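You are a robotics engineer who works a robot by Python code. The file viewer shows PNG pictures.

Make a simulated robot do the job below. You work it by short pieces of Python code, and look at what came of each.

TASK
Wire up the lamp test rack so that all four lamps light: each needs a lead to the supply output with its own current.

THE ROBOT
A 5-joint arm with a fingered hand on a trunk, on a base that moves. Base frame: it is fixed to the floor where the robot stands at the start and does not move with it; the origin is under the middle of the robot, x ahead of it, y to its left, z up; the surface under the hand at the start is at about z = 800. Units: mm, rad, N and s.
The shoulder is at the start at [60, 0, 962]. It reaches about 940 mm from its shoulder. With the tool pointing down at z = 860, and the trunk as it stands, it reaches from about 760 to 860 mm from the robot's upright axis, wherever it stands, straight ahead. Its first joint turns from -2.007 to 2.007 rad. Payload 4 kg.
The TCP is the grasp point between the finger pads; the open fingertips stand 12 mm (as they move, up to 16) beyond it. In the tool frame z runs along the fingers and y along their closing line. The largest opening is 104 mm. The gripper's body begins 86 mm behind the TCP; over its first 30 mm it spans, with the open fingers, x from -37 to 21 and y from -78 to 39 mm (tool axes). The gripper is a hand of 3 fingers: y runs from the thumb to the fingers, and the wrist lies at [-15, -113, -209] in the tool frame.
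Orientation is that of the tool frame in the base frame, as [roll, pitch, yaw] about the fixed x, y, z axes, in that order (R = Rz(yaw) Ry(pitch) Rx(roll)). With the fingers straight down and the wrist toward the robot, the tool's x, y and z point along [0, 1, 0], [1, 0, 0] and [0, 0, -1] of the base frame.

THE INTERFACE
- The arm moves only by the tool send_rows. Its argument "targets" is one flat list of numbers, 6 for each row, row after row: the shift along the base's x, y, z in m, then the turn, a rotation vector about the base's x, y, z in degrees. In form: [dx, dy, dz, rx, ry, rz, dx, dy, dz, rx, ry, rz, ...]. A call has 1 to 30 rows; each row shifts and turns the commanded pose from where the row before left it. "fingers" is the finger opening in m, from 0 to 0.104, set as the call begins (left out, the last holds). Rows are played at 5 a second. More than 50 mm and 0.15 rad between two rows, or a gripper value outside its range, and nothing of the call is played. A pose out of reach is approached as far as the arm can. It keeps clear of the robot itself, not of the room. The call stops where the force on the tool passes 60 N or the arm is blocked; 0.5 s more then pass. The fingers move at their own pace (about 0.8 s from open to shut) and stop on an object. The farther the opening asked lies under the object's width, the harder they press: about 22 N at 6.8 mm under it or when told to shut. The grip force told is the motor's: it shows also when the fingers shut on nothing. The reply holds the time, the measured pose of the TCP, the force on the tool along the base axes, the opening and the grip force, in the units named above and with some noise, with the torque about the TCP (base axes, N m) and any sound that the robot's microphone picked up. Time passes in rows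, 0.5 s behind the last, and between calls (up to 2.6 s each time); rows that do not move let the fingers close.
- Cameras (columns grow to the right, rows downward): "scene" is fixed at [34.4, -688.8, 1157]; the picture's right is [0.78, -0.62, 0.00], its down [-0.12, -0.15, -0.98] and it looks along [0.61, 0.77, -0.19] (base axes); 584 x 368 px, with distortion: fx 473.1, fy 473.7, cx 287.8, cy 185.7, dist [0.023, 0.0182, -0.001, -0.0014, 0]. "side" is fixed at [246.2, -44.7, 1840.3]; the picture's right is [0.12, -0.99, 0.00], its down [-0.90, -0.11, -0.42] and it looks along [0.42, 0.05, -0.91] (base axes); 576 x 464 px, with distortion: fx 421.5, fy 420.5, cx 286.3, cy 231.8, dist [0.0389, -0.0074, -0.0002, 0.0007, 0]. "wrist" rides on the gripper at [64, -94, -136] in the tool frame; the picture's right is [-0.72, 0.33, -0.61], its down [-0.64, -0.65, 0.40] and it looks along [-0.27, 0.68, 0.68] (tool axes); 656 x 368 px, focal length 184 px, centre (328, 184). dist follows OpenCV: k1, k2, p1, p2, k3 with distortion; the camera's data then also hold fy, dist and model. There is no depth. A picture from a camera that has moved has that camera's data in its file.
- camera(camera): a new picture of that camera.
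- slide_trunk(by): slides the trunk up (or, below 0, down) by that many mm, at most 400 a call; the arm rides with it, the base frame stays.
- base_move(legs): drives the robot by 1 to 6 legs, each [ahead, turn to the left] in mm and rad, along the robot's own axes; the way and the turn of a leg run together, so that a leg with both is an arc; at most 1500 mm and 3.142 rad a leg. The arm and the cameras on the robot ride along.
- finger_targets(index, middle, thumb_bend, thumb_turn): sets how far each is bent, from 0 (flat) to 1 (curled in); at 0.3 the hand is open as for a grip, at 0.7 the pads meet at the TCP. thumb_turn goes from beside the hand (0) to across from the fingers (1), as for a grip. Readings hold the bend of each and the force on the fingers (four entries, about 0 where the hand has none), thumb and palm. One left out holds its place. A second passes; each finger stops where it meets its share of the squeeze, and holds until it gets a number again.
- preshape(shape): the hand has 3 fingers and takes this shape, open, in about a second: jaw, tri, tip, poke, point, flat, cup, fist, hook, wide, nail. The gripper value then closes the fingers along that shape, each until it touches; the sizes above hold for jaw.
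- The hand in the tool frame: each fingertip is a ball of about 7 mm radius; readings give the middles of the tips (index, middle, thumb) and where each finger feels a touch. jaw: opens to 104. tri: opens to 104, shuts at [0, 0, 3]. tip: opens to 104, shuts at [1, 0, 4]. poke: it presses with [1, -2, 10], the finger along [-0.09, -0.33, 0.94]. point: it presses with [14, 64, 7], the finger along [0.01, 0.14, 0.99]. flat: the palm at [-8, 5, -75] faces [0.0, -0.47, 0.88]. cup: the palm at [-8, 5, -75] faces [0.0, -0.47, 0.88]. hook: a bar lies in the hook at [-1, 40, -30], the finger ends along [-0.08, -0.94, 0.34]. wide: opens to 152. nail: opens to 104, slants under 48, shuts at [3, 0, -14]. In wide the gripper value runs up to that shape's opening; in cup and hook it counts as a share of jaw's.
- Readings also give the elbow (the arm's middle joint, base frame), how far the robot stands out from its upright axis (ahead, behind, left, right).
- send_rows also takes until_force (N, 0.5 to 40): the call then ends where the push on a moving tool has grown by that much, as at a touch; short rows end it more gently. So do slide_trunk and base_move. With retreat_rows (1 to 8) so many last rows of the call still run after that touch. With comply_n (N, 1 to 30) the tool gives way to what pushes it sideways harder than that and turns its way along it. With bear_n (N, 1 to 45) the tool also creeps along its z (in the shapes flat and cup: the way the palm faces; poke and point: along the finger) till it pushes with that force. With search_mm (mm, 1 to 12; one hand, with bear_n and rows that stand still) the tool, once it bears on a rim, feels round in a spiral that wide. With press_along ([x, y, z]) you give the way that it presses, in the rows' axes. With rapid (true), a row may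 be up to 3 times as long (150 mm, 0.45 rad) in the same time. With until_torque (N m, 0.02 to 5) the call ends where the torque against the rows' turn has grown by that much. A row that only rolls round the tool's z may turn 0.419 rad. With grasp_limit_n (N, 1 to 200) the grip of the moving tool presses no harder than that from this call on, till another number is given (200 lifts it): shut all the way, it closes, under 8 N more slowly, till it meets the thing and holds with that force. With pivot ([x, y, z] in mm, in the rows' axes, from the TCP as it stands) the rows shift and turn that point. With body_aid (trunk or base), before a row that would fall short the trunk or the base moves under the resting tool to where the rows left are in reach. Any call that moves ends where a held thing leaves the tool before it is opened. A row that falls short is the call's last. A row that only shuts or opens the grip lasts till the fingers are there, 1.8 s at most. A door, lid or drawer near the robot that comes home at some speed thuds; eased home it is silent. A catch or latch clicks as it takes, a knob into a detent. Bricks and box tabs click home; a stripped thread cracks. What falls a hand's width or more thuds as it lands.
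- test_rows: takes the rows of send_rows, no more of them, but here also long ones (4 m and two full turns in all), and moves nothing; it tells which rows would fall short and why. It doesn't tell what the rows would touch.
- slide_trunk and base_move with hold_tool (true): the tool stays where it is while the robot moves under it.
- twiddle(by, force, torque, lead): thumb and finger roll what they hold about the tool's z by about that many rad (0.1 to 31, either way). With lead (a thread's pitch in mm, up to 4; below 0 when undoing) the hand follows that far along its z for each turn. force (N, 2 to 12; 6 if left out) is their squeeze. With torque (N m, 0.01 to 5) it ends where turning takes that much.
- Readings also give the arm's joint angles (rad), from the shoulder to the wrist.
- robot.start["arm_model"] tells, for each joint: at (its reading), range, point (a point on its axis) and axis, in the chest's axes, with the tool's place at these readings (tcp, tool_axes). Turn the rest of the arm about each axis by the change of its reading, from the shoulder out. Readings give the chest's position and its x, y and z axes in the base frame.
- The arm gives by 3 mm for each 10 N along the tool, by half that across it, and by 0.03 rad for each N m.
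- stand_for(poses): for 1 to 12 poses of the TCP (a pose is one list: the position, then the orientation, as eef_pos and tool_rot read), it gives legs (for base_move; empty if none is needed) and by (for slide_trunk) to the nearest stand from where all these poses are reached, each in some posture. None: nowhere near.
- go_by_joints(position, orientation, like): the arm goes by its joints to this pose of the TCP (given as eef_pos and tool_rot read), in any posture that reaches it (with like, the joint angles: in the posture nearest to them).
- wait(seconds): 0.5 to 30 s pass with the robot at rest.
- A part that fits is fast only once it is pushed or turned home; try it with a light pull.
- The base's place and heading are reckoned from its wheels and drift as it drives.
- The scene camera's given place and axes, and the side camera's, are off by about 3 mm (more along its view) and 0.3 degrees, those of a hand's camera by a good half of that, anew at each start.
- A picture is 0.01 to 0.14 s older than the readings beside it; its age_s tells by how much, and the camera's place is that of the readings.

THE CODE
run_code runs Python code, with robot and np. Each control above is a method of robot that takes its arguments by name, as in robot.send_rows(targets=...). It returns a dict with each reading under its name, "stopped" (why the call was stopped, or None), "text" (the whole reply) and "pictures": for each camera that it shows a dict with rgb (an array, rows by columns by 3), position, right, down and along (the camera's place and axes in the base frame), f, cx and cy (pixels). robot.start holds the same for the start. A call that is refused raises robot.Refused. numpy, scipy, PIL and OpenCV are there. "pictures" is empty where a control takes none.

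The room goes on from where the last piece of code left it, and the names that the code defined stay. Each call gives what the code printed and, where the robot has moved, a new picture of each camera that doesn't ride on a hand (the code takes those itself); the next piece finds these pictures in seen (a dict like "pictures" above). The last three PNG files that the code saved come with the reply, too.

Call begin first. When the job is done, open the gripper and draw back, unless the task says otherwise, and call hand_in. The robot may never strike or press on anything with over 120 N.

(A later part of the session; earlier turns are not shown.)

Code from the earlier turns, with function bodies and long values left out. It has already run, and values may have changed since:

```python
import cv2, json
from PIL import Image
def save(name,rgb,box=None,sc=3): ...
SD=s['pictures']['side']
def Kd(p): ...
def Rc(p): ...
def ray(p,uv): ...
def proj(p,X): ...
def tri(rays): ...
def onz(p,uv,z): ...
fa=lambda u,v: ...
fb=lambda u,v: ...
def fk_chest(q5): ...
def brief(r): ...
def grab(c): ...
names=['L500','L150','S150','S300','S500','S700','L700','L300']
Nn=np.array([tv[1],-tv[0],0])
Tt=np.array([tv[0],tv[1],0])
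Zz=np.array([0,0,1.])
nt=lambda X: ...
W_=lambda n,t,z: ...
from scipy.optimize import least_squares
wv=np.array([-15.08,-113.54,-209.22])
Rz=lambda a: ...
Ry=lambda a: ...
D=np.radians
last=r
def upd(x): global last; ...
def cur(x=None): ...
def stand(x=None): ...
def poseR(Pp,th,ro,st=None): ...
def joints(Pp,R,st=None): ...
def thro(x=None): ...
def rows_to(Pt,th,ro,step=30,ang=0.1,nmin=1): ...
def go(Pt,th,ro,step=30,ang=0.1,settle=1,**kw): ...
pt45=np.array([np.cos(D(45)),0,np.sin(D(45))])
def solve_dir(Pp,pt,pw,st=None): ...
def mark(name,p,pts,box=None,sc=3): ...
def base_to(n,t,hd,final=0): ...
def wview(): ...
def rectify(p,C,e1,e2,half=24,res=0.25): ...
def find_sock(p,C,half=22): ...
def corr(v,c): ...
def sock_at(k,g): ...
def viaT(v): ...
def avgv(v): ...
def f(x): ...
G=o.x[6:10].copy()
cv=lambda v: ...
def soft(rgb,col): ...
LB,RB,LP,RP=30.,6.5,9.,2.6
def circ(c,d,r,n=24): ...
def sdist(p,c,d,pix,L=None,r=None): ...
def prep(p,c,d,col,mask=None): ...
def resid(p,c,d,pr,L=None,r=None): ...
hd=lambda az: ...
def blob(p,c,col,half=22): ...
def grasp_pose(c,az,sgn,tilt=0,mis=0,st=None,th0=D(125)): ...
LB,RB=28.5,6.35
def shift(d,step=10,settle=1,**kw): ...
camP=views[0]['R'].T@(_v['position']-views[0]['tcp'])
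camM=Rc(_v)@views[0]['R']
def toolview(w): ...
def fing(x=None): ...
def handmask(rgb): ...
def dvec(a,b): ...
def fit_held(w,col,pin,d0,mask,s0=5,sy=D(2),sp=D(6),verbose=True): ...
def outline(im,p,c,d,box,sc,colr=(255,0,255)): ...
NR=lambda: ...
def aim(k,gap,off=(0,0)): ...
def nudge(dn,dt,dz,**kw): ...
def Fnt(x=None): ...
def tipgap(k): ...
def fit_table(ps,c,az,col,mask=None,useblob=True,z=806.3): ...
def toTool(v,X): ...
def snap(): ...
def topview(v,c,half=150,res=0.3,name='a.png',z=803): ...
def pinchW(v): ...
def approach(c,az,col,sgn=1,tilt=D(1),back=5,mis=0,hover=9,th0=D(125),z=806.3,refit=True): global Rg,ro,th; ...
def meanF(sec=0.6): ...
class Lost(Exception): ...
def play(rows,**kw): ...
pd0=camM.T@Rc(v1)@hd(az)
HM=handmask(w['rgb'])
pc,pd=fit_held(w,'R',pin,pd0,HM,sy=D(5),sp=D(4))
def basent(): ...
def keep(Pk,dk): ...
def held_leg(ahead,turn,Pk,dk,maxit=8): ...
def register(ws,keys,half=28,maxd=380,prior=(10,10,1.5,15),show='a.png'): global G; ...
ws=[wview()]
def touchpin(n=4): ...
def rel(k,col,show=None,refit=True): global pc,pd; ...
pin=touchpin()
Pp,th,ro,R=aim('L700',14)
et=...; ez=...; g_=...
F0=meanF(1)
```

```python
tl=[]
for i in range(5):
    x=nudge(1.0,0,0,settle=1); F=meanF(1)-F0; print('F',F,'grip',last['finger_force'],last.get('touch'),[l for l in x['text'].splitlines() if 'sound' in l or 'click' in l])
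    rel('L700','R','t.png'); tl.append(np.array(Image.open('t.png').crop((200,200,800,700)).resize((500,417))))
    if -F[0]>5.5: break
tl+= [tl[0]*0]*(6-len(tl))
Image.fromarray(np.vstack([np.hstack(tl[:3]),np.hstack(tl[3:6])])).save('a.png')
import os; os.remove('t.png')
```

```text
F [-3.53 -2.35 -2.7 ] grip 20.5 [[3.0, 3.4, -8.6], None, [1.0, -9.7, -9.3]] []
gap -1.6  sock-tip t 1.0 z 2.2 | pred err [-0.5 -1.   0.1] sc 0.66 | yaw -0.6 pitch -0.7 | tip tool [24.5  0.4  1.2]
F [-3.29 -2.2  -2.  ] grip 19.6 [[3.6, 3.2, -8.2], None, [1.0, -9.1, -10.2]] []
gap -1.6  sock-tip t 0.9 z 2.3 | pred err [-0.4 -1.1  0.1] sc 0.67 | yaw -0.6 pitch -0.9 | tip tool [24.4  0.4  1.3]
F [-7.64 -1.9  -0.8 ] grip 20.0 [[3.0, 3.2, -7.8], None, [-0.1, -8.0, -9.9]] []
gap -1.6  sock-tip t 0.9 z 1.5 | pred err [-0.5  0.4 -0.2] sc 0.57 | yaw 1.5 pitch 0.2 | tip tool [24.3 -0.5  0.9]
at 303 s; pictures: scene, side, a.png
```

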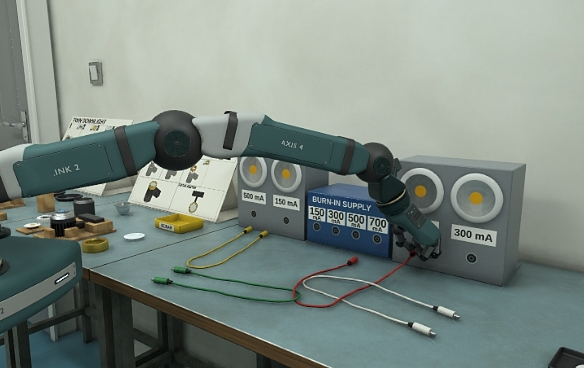

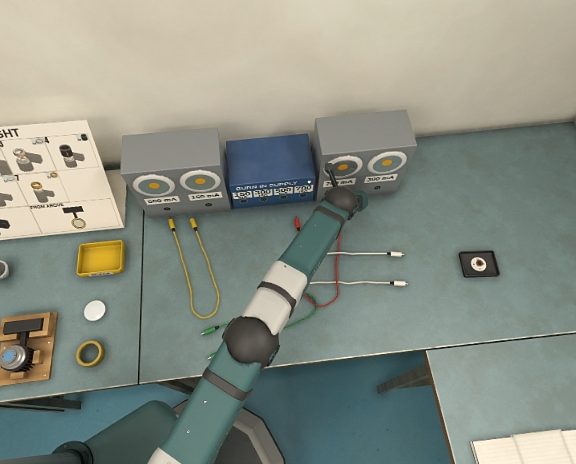

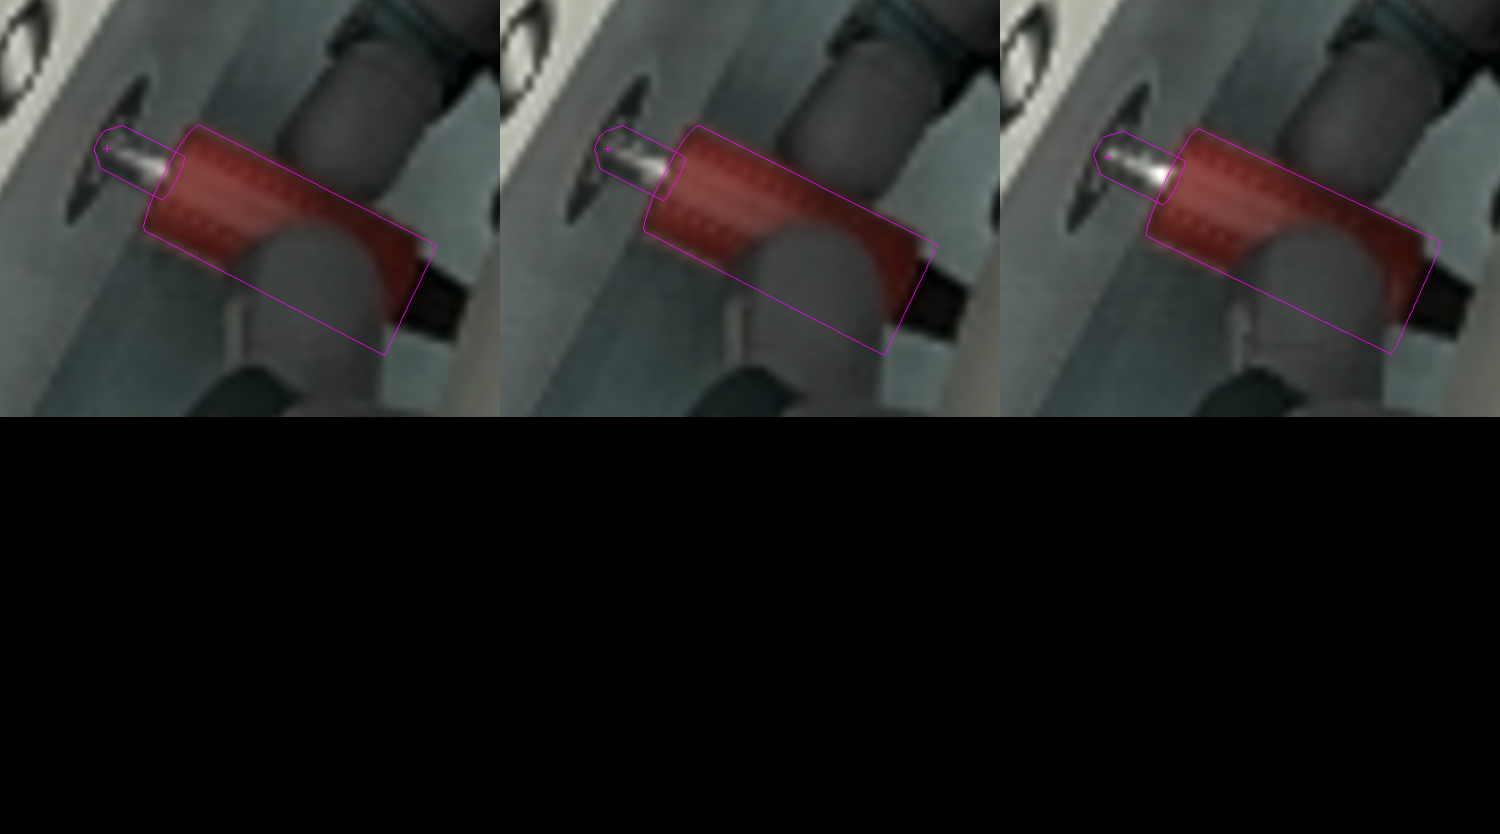

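```python
p_b=cur()[0]
x=play([[0]*6]*10,bear_n=11,search_mm=3,press_along=[float(a) for a in NR()]); print(x['text']); print(nt(cur()[0]-p_b),Fnt()-F0)
rel('L700','R','a.png');
```

```text
STOP stopped in row 10: the held thing left the tool; the commanded pose is now the measured on
Traceback (most recent call last):
  File "code44", line 3, in <module>
    x=play([[0]*6]*10,bear_n=11,search_mm=3,press_along=[float(a) for a in NR()]); print(x['text']); print(nt(cur()[0]-p_b),Fnt()-F0)
  File "code32", line 8, in play
    if 'left the tool' in x['stopped'] or not any(k in kw for k in ('until_force','bear_n','search_mm')): raise Lost(x['stopped'])
                                                                                                          ^^^^^^^^^^^^^^^^^^^^^^^^
Lost: stopped in row 10: the held thing left the tool; the commanded pose is now the measured one
at 319 s; pictures: scene, side
```

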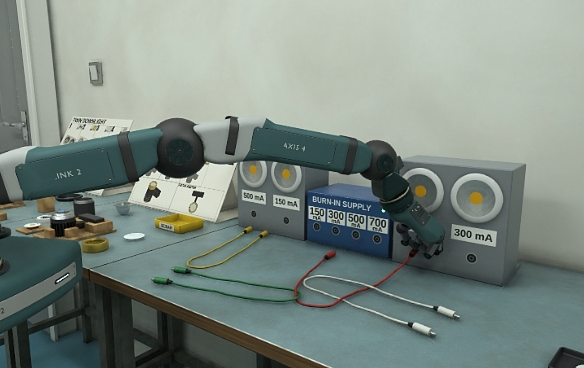

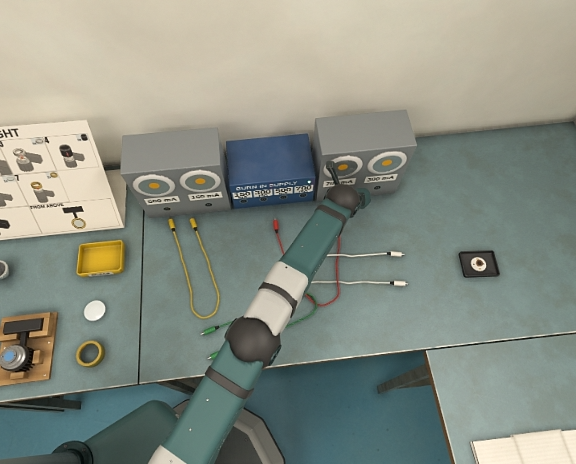

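```python
print(last['text']); print(nt(cur()[0]-p_b))
w=wview(); mark('a.png',cv(w),[sock_at('L700',G)],(258,150,398,280),8)
save('b.png',seen['scene']['rgb'],(300,200,470,320),8)
```

```text
time_s: 318.6
eef_pos: [820.9, -131.1, 837.0]
tool_rot: [-2.785, -0.476, 0.155]
contact_force: [0.0, -0.7, 1.5]
mean force: [-5.5, -0.94, 0.36]
torque: [0.02, 0.0, -0.01]
opening: 0.0
finger_force: 20.2
shape: nail
bend: [0.78, 1.0, 1.0, 1.0]
finger forces: [0.0, 0.0, 0.1, 0.1, 0.1, 0.1]
fingertips: [[5.4, 0.4, -14.4], [-7.8, -2.3, -58.4], [2.5, -8.6, -15.4]]
joint angles: [-0.478, 1.23, 0.0, 0.536, 0.0, 0.826, 1.066]
elbow: [368.9, 29.3, 1072.0]
joints allow a turn about the tool's z of: [0.0, 0.0]
the tool went since the first touch: [4.7, -5.3, 4.8]
trunk travel left (down, up): [-507.0, 483.0]
robot x, y, heading: [31.5, 211.3, -0.898]
stands out: [809.0, 286.0, 428.0, 326.0]
chest position: [30.1, 210.5, 994.5]
chest axes: [[0.6233, -0.782, 0.0], [0.782, 0.6233, -0.0001], [0.0001, 0.0001, 1.0]]
stopped in row 10: the held thing left the tool; the commanded pose is now the measured one
[ 4.95 -7.25  4.7 ]
at 319 s; pictures: a.png, b.png
```

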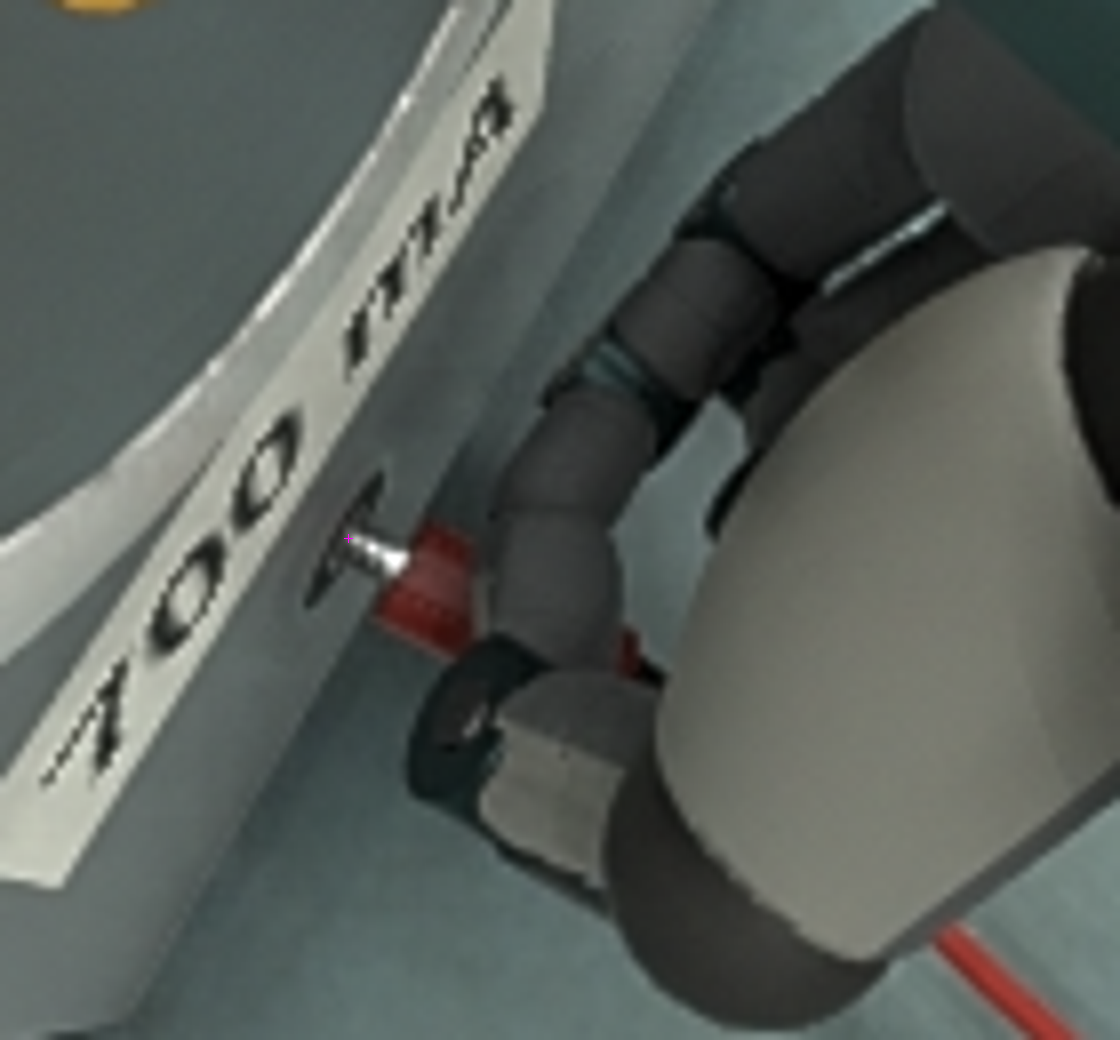

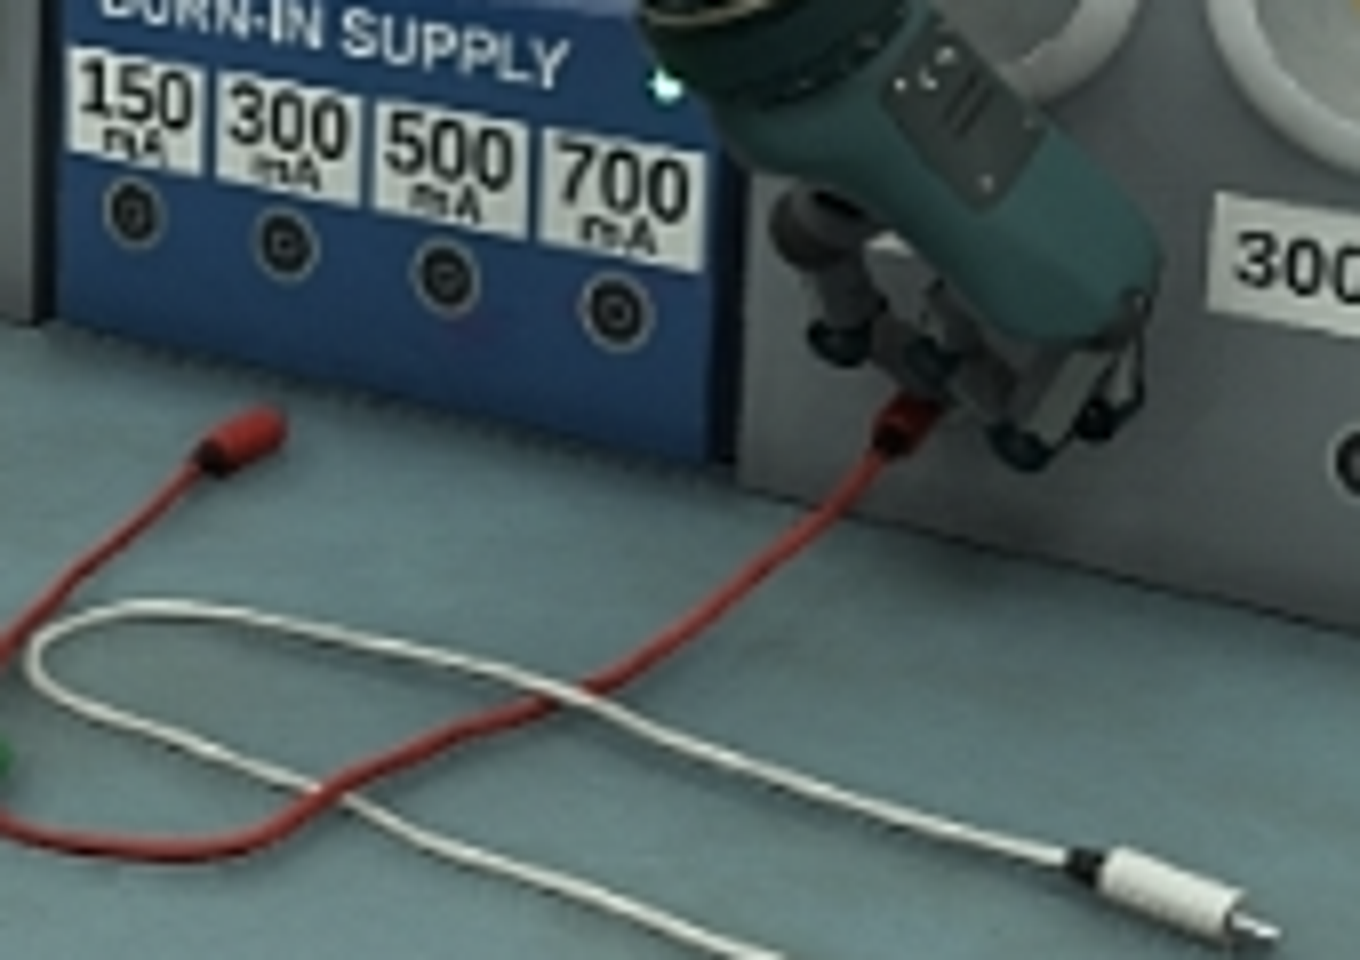

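```python
nudge(-3,0,14,step=5); nudge(-22,-35,10,step=10,settle=2)
wa=wview()
Pt=W_(715,-350,850); th,ro=solve_dir(Pt,pt45,Rz(D(10))@Nn); nudge(-30,0,10,step=10); go(Pt,th,ro,step=10,settle=2)
wb=wview(); tl=[]
for w in (wa,wb):
    v=cv(w); u=proj(v,sock_at('L700',G)-10*NR())[0]; tl.append(mark(None,v,[sock_at('L700',G)],(u[0]-35,u[1]-30,u[0]+35,u[1]+30),10)[:600,:690])
Image.fromarray(np.hstack(tl)).save('a.png'); save('b.png',grab('scene')['rgb'],(300,200,470,320),8)
```

```text
go err [-1.59  0.69  1.  ] [-0.08  0.15] F [-0.1, -0.9, 0.6]
at 325 s; pictures: scene, side, a.png, b.png
```

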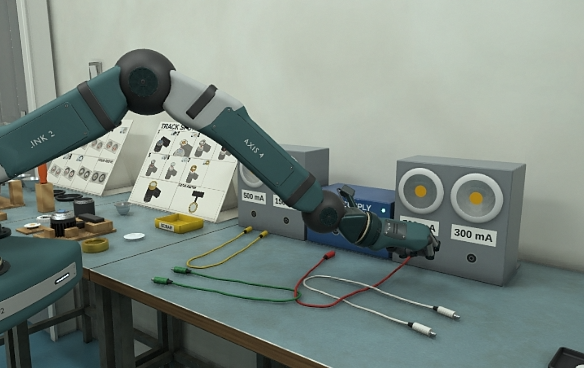

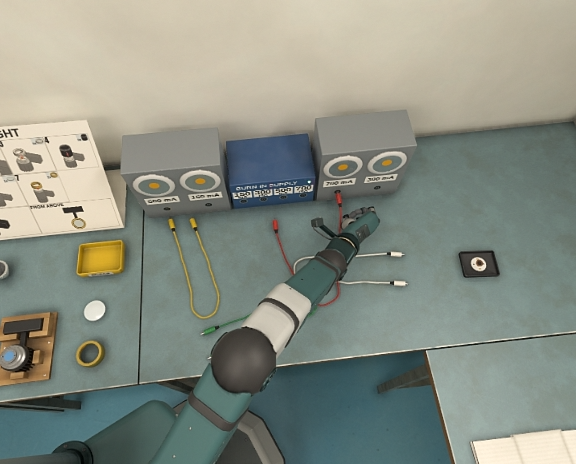

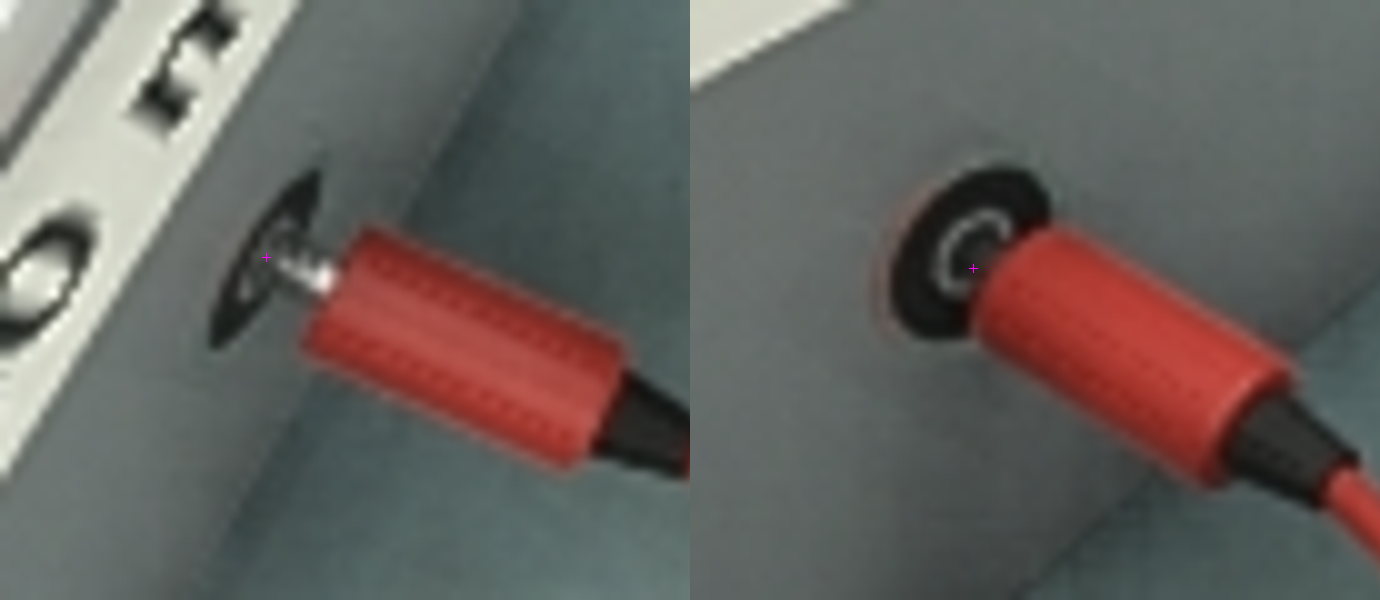

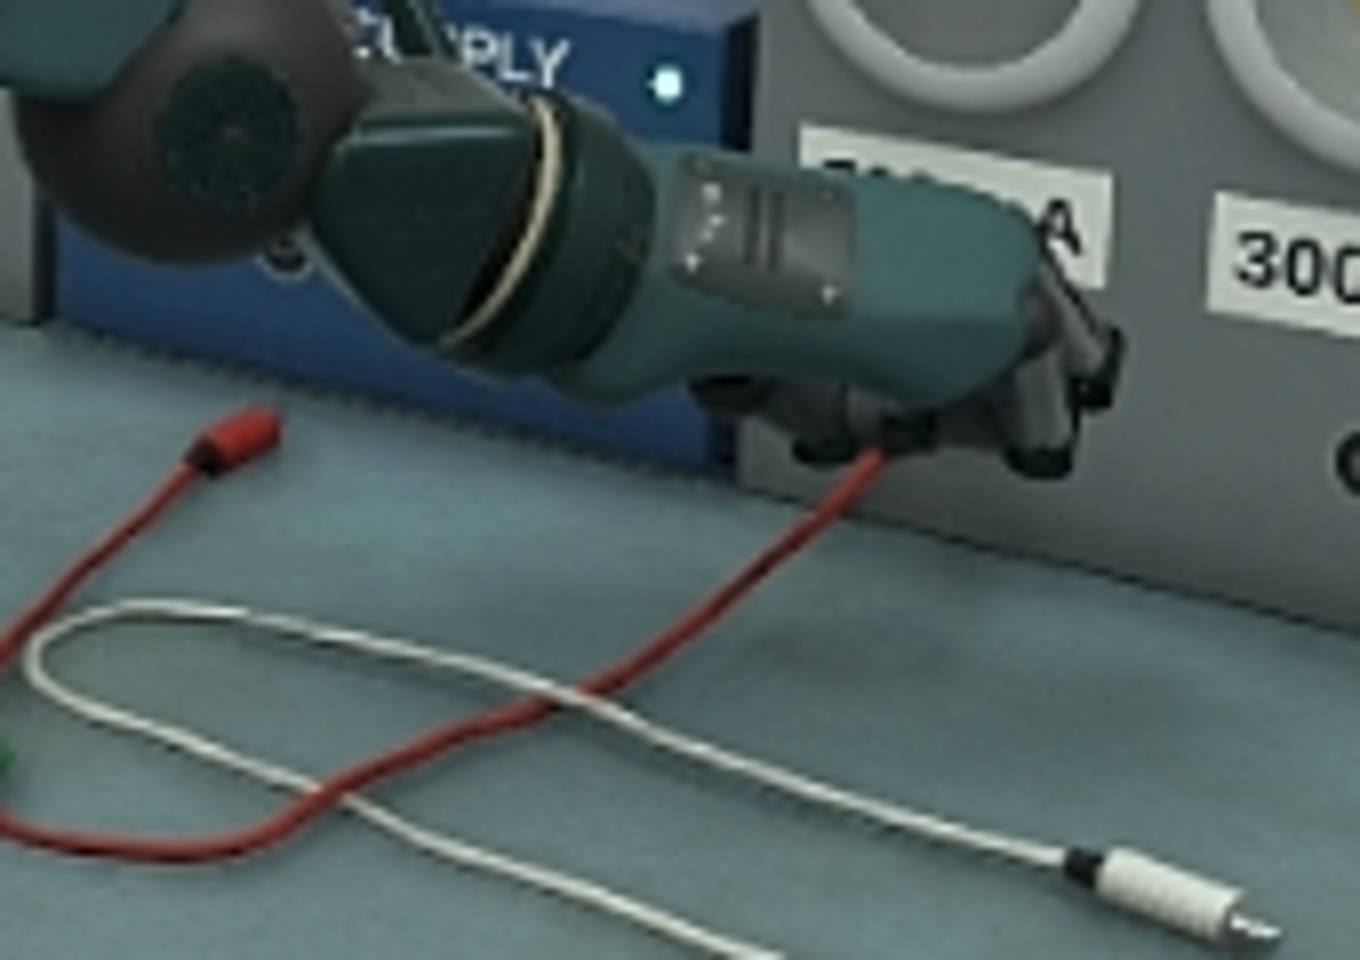

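```python
def fit_in(ws,k,col,masks=None,out0=7,show=None):
    S=sock_at(k,G); n=NR(); t=np.cross(Zz,n); ps=[]
    for w in ws:
        v=cv(w); ps.append(v)
    dd=lambda x:(n*np.cos(x[3])+t*np.sin(x[3]))*np.cos(x[4])+Zz*np.sin(x[4])
    cc=lambda x:S-n*x[0]+t*x[1]+Zz*x[2]-dd(x)*LB/2
    x=np.array([out0,0,0,0,0.])
    for it in range(4):
        prs=[prep(p,cc(x),dd(x),col,None if masks is None else masks[i]) for i,p in enumerate(ps)]
        o=least_squares(lambda x:np.r_[np.concatenate([resid(p,cc(x),dd(x),pr) for p,pr in zip(ps,prs)])/0.3,x[1:3]/2,x[3:]/0.3],x,x_scale=[1,1,1,.05,.05]); x=o.x
    print(k,'front face out %.1f t %.1f z %.1f yaw %.1f pitch %.1f'%(x[0],x[1],x[2],*np.degrees(x[3:])))
    if show:
        tl=[]
        for v in ps:
            u=proj(v,S-15*n)[0].astype(int); box=(u[0]-35,u[1]-30,u[0]+35,u[1]+30); tl.append(outline(mark(None,v,[S],box,10),v,cc(x),dd(x),box,10))
        Image.fromarray(np.hstack(tl)).save(show)
    return cc(x),dd(x)
cS,dS=fit_in([wa,wb],'L700','R',show='a.png')
```

```text
L700 front face out 7.1 t 0.0 z 2.4 yaw 3.2 pitch 13.9
at 325 s; pictures: a.png
```

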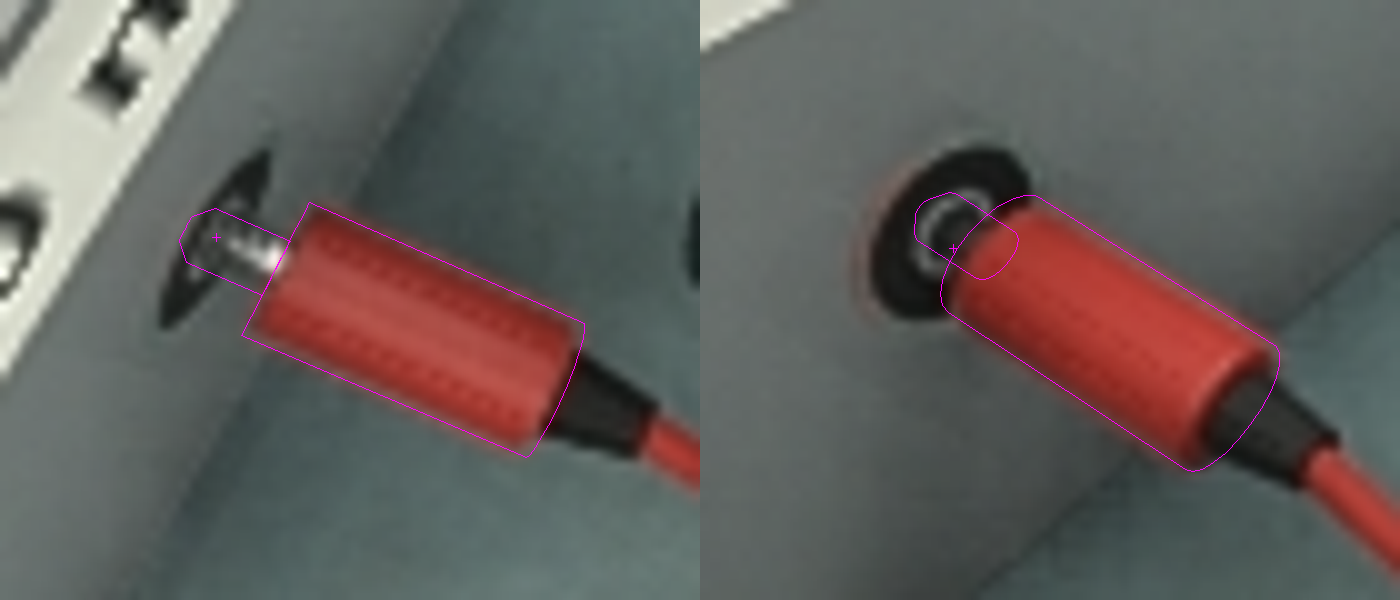

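```python
def sock_fix(v,k,occl=None):
    # move the camera so that the predicted socket falls on the seen ring (ring fitted on its visible part)
    S=sock_at(k,G); im,g=rectify(v,S,-Tt,-Zz,16,0.25); a=im.astype(float); gr=a.max(2); chroma=a.max(2)-a.min(2)
    A,B=np.meshgrid(g,g); best=None
    dark=np.percentile(gr,8); 
    ok=np.ones_like(gr,bool) if occl is None else ~(cv2.dilate((soft(im,occl)>0.3).astype(np.uint8),np.ones((9,9),np.uint8))>0)
    gx=cv2.Sobel(cv2.GaussianBlur(gr,(0,0),2),cv2.CV_64F,1,0); gy=cv2.Sobel(cv2.GaussianBlur(gr,(0,0),2),cv2.CV_64F,0,1)
    ang=np.linspace(0,2*np.pi,90,endpoint=False)
    for da in np.arange(-6,6.01,0.25):
        for db in np.arange(-6,6.01,0.25):
            ix=np.round((da+8.8*np.cos(ang)+16)/0.25).astype(int); iy=np.round((db+8.8*np.sin(ang)+16)/0.25).astype(int)
            sc_=(np.clip(gx[iy,ix]*np.cos(ang)+gy[iy,ix]*np.sin(ang),-20,40)*ok[iy,ix]).sum()
            if best is None or sc_>best[0]: best=(sc_,da,db)
    X=S-Tt*best[1]-Zz*best[2]; o=v['position']; u=(X-o)/np.linalg.norm(X-o); d=S-(o+u*((S-o)@u))
    p=dict(v); p['position']=o+d; p['fix']=d; return p
def fit_in(ws,k,col,masks=None,out0=7,show=None,fix=True):
    S=sock_at(k,G); n=NR(); t=np.cross(Zz,n); ps=[sock_fix(cv(w),k,col) if fix else cv(w) for w in ws]
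    if fix: print('fix',[p['fix'].round(1) for p in ps])
    dd=lambda x:(n*np.cos(x[1])+t*np.sin(x[1]))*np.cos(x[2])+Zz*np.sin(x[2])
    cc=lambda x:S+t*x[4]+Zz*x[5]-dd(x)*(LB/2+x[0])
    x=np.array([out0,0,0.1*(out0>3),0,0,0.])
    for it in range(4):
        prs=[prep(p,cc(x),dd(x),col,None if masks is None else masks[i]) for i,p in enumerate(ps)]
        o=least_squares(lambda x:np.r_[np.concatenate([resid(p,cc(x),dd(x),pr,LB+2*x[3],RB+x[3]) for p,pr in zip(ps,prs)])/0.3,x[1:3]/0.3,x[3]/0.3,x[4:]/0.15],x,x_scale=[1,.05,.05,1,1,1]); x=o.x
    print(k,'pin showing %.1f yaw %.1f pitch %.1f'%(x[0],*np.degrees(x[1:3])),x[3:])
    if show:
        tl=[]
        for v in ps:
            u=proj(v,S-15*n)[0].astype(int); box=(u[0]-32,u[1]-28,u[0]+32,u[1]+28); tl.append(outline(mark(None,v,[S],box,7.5),v,cc(x),dd(x),box,7.5))
        Image.fromarray(np.hstack(tl)).save(show)
    return cc(x),dd(x)
Pt=W_(735,-375,862); th,ro=solve_dir(Pt,pt45,Rz(D(14))@Nn); R=poseR(Pt,th,ro); print(np.degrees([th,ro]),nt(Pt+R@camP),nt(Pt+R@wv))
go(Pt,th,ro,step=10,settle=2); wc=wview()
cS,dS=fit_in([wa,wb,wc],'L700','R',show='a.png')
```

```text
[91.75 32.23] [ 647.02 -230.33  908.19] [ 538.58 -242.81  890.94]
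go err [2.14 1.84 0.8 ] [ 0.15 -0.2 ] F [0.8, -0.5, -0.2]
fix [array([0.1, 0.3, 0. ]), array([-1.1,  0.3, -1.4]), array([-1.2, -1.2, -1.8])]
L700 pin showing 6.7 yaw 1.0 pitch 9.6 [-0.   -0.22  0.31]
at 328 s; pictures: scene, side, a.png
```

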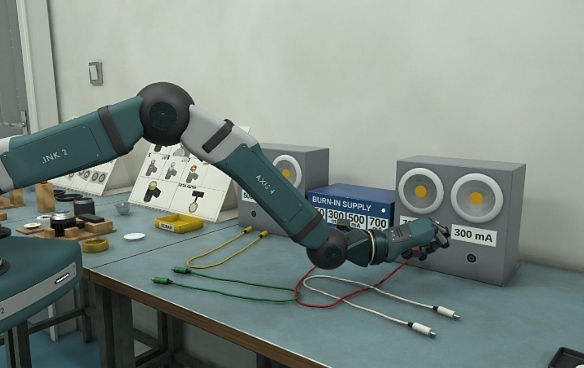

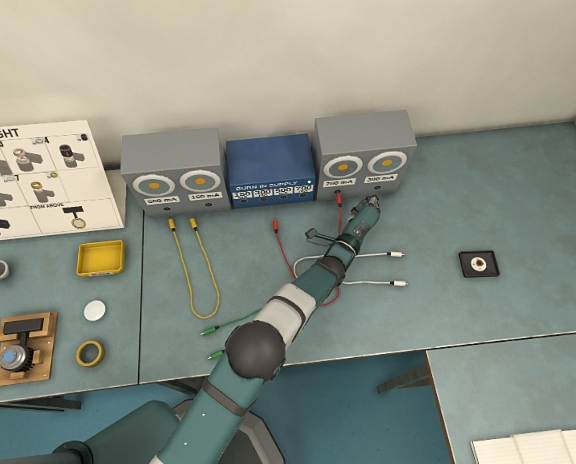

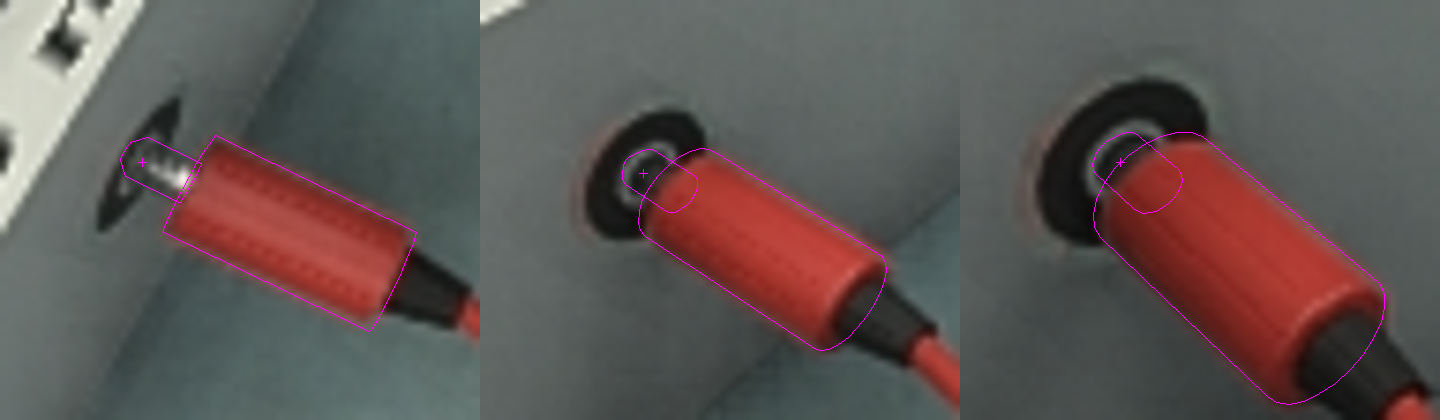

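```python
def pose_for(X,pt_pos,pt_dir,dw):
    Pp=np.array(X,float)
    for i in range(4):
        th,ro=solve_dir(Pp,pt_dir,dw); R=poseR(Pp,th,ro); Pp=X-R@pt_pos
    return Pp,th,ro,R
PIN=np.array([3.2,0.5,-13.0]); d32=dvec(D(32),0)
X=cS-5*dS
Pg,th,ro,Rg=pose_for(X,PIN,d32,dS); print(nt(Pg),np.degrees([th,ro]),'tilt',np.degrees(np.arcsin(-Rg[2,1])),joints(Pg,Rg)[1])
wdir=Rg@np.array([-d32[2],0,d32[0]])
nudge(-25,0,45,step=15); play([[0]*6]*4,fingers=0.032,grasp_limit_n=200)
go(Pg-wdir*45-Nn*10,th,ro,step=15); go(Pg-wdir*16,th,ro,step=8,settle=2)
w=wview(); v=sock_fix(cv(w),'L700','R'); print(v['fix']); d=X-pinchW(v); print(nt(d))
shift(d,step=4,settle=2,until_force=2)
w=wview(); v=sock_fix(cv(w),'L700','R'); d=X-pinchW(v); print(nt(d),v['fix']); fing()
BOX=(272,165,372,255)
Image.fromarray(outline(mark(None,v,[pinchW(v),X],BOX,9),v,cS,dS,BOX,9)).save('a.png')
```

```text
[ 764.15 -309.94  828.56] [135.69  68.58] tilt 13.116827630945586 634.6857006751852
go err [ 1.73 -0.95 -1.34] [0.21 0.12] F [0.4, -0.3, 0.7]
go err [-0.43 -0.71  0.29] [ 0.21 -0.05] F [0.5, -0.3, 0.8]
[ 0.13  0.37 -0.02]
[  2.73   3.77 -15.38]
[ 0.61  1.17 -0.86] [ 0.01  0.85 -0.22]
open 31.8 grip 0.2 ff [0.0, 0.0, 0.0, 0.0, 0.0, 0.0] tips [[2.2, 22.8, -14.3], [-7.8, -3.8, -46.4], [2.3, -24.4, -15.5]] touch None F [0.6, 0.1, 0.1] Tq [0.0, -0.03, -0.02]
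at 338 s; pictures: scene, side, a.png
```

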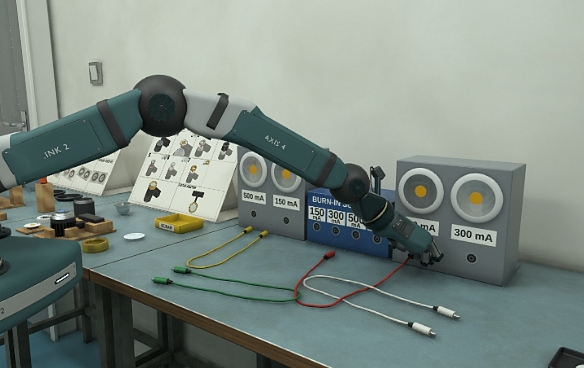

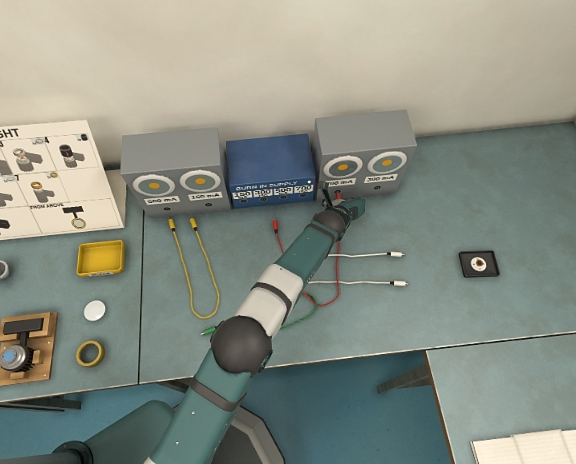

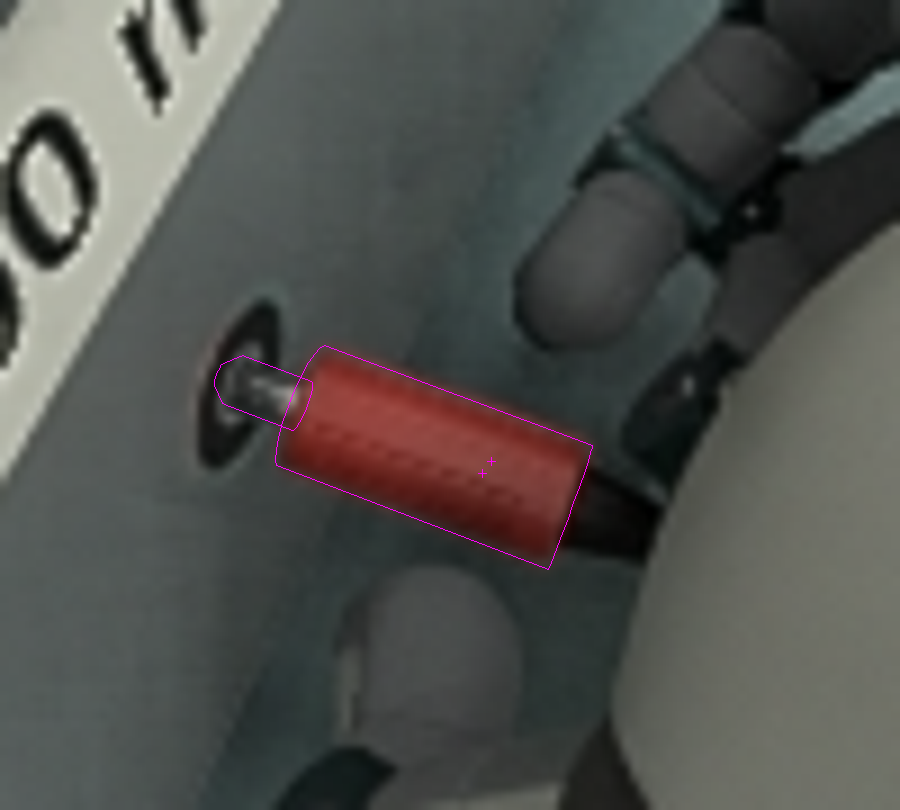

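```python
shift(d*0.7,settle=1)
play([[0]*6]*4,fingers=0.018); fing()
play([[0]*6]*8,fingers=0.0,grasp_limit_n=6); fing()
play([[0]*6]*6,fingers=0.0,grasp_limit_n=200); fing()
pin=touchpin(); print(pin)
w=wview(); v=cv(w); pd0=camM.T@Rc(v)@dS; HM=handmask(w['rgb']); 
HMgeo=np.zeros_like(HM); uu,vv=np.meshgrid(np.arange(656)+.5,np.arange(368)+.5)
def geomask(w):
    p=toolview(w); m=np.zeros((368,656),np.uint8); tp=w['tips'][2]+[0,1.5,0]
    u=proj(p,tp)[0]; cv2.circle(m,(int(round(u[0]-.5)),int(round(u[1]-.5))),13,1,-1)
    cv2.fillPoly(m,[np.array([[337,200],[337,260],[400,260],[400,170],[350,170]])],1)
    return m>0
HM=geomask(w)
pc,pd=fit_held(w,'R',pin,pd0,HM,sy=D(5),sp=D(4)); rel('L700','R','a.png');
```

```text
open 16.8 grip 0.0 ff [0.0, 0.0, 0.0, 0.1, 0.1, 0.0] tips [[2.9, 16.2, -13.1], [-9.3, -2.8, -47.3], [2.3, -16.3, -15.0]] touch None F [0.4, 0.1, 0.7] Tq [0.04, 0.03, -0.03]
open 7.7 grip 5.8 ff [4.9, 0.1, 0.1, 0.0, 4.1, 0.1] tips [[4.5, 9.5, -14.6], [-9.4, -2.0, -59.5], [3.2, -12.6, -15.7]] touch [[4.0, 5.1, -12.0], None, [2.0, -7.4, -14.1]] F [-1.2, -0.6, 0.7] Tq [0.01, 0.02, 0.0]
open 5.8 grip 14.9 ff [11.6, 0.0, 0.0, 0.0, 11.4, 0.0] tips [[2.8, 9.5, -12.7], [-9.4, -2.0, -59.5], [3.3, -11.9, -14.8]] touch [[4.5, 5.6, -9.6], None, [2.2, -6.1, -11.2]] F [-0.5, -1.2, -0.3] Tq [0.08, -0.01, -0.03]
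[ 4.94  0.81 -7.35]
held c [ 4.53  0.39 -9.11] phi,yaw [22.55  1.59] tip [25.99  1.03 -0.19] ahead of pinch -1.1 rms 0.113
gap 0.5  sock-tip t -0.3 z -0.9 | pred err [0.4 0.  0.2] sc 0.56 | yaw -2.6 pitch 18.1 | tip tool [26.   1.1 -0.1]
at 346 s; pictures: scene, side, a.png
```

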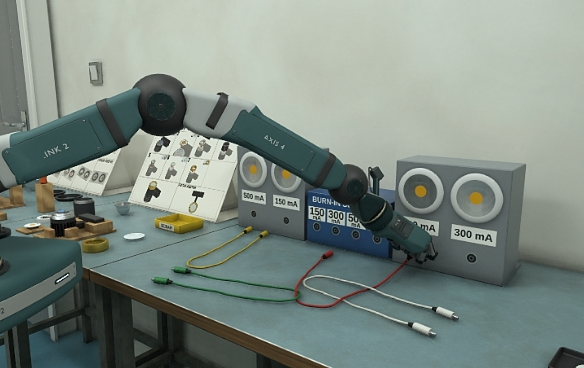

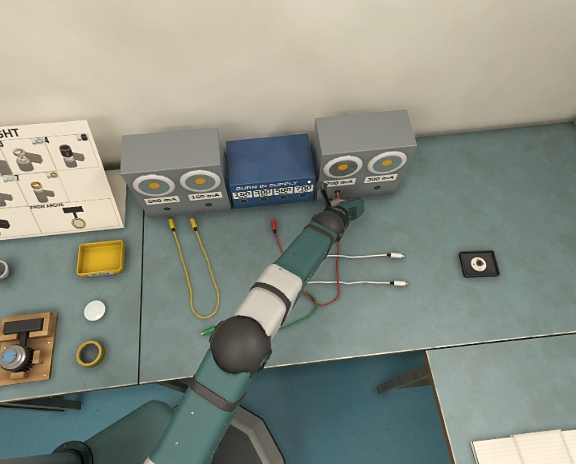

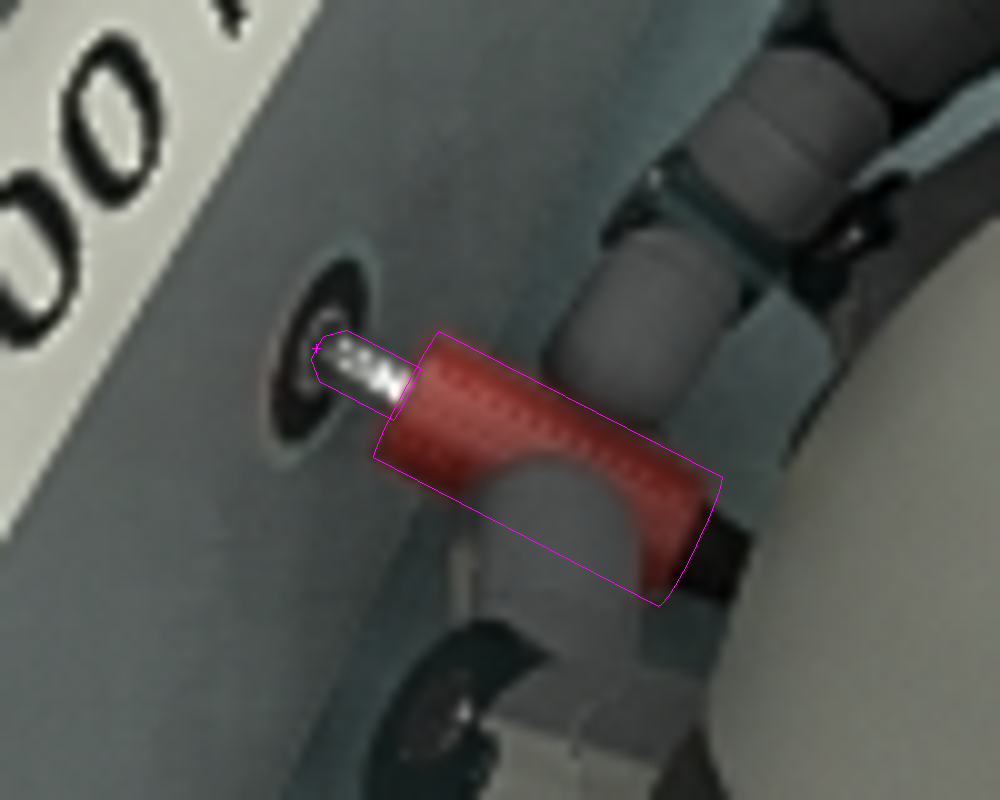

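```python
pin=np.array([3.6,0.6,-9.5]); pd0=dvec(D(24),0)
g_,et,ez=rel('L700','R'); nudge(-2,0,0)
Pp,th,ro,R=aim('L700',3); print('cam n',nt(Pp+R@camP),'face',nt(sock_at('L700',G)),joints(Pp,R)[1]); go(Pp,th,ro,step=3,ang=0.04,settle=2)
g_,et,ez=rel('L700','R'); nudge(0,et,ez,settle=2); g_,et,ez=rel('L700','R','a.png'); fing()
F0=meanF(1); print(F0)
```

```text
gap 1.0  sock-tip t -0.9 z -2.5 | pred err [0.4 0.  0.2] sc 0.56 | yaw -2.1 pitch 19.7 | tip tool [26.6  0.1 -1.4]
cam n [ 766.74 -289.27 1008.25] face [ 783.57 -312.88  843.98] 709.7153864490168
Traceback (most recent call last):
  File "code51", line 4, in <module>
    Pp,th,ro,R=aim('L700',3); print('cam n',nt(Pp+R@camP),'face',nt(sock_at('L700',G)),joints(Pp,R)[1]); go(Pp,th,ro,step=3,ang=0.04,settle=2)
                                                                                                         ~~^^^^^^^^^^^^^^^^^^^^^^^^^^^^^^^^^^^
  File "code6", line 52, in go
    assert d<692 and abs(q[3])<2.0 and abs(q[4])<3.0 and q[2]<2.55 and q[1]>-0.3,(q,d)
           ^^^^^^^^^^^^^^^^^^^^^^^^^^^^^^^^^^^^^^^^^^^^^^^^^^^^^^^^^^^^^^^^^^^^^
AssertionError: (array([-0.48,  1.38,  0.21,  1.18,  1.1 ]), np.float64(709.7153863881721))
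at 349 s; pictures: scene, side
```

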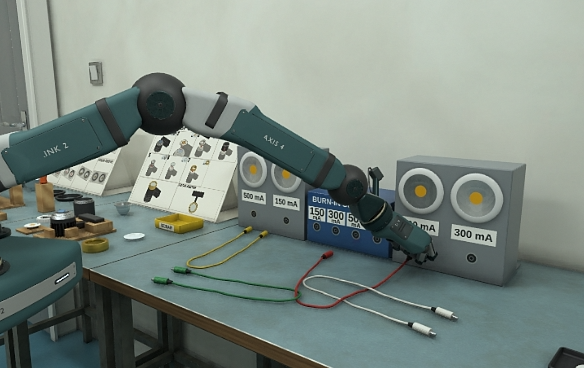

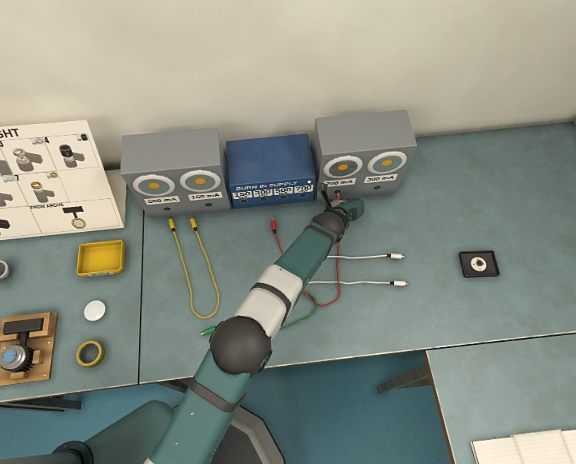

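```python
F0=meanF(1); g_,et,ez=rel('L700','R')
x=nudge(7,et,-0.8,step=0.7,settle=0,until_force=3); fing(); print(meanF()-F0); rel('L700','R')
x=play([[0]*6]*8,bear_n=6,press_along=[float(a) for a in NR()]); fing(); print(Fnt()-F0); rel('L700','R','a.png');
```

```text
gap 2.9  sock-tip t -0.8 z -2.6 | pred err [ 0.3 -0.6  0.4] sc 0.72 | yaw -1.1 pitch 20.4 | tip tool [26.6 -0.2 -1.3]
STOP stopped in row 8: the force on the tool changed by as much as was asked; the commanded pos
open 5.0 grip 22.3 ff [19.6, 0.0, 0.0, 0.1, 20.4, 0.0] tips [[3.9, 9.9, -13.2], [-9.4, -2.0, -59.5], [2.2, -13.0, -14.9]] touch [[1.3, 5.1, -7.7], None, [-1.0, -7.2, -7.9]] F [-1.2, 0.0, -0.4] Tq [0.0, -0.03, -0.02]
[0.56 0.18 1.8 ]
gap 0.2  sock-tip t -0.0 z -0.2 | pred err [ 0.5 -0.   0.3] sc 0.44 | yaw -2.5 pitch 21.1 | tip tool [24.9  1.3 -1.4]
open 5.0 grip 22.9 ff [20.1, 0.0, 0.0, 0.0, 19.2, 0.1] tips [[5.5, 9.2, -13.3], [-9.4, -2.0, -59.5], [3.4, -12.2, -14.6]] touch [[3.5, 4.9, -7.1], None, [0.5, -7.5, -8.4]] F [-6.3, -1.9, 0.3] Tq [0.07, -0.01, -0.05]
[-5.7 -0.2  1.2]
gap -0.3  sock-tip t 0.3 z 0.1 | pred err [0. 0. 0.] sc 0.34 | yaw -3.0 pitch 21.3 | tip tool [25.2  1.1 -1.9]
at 357 s; pictures: scene, side, a.png
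```

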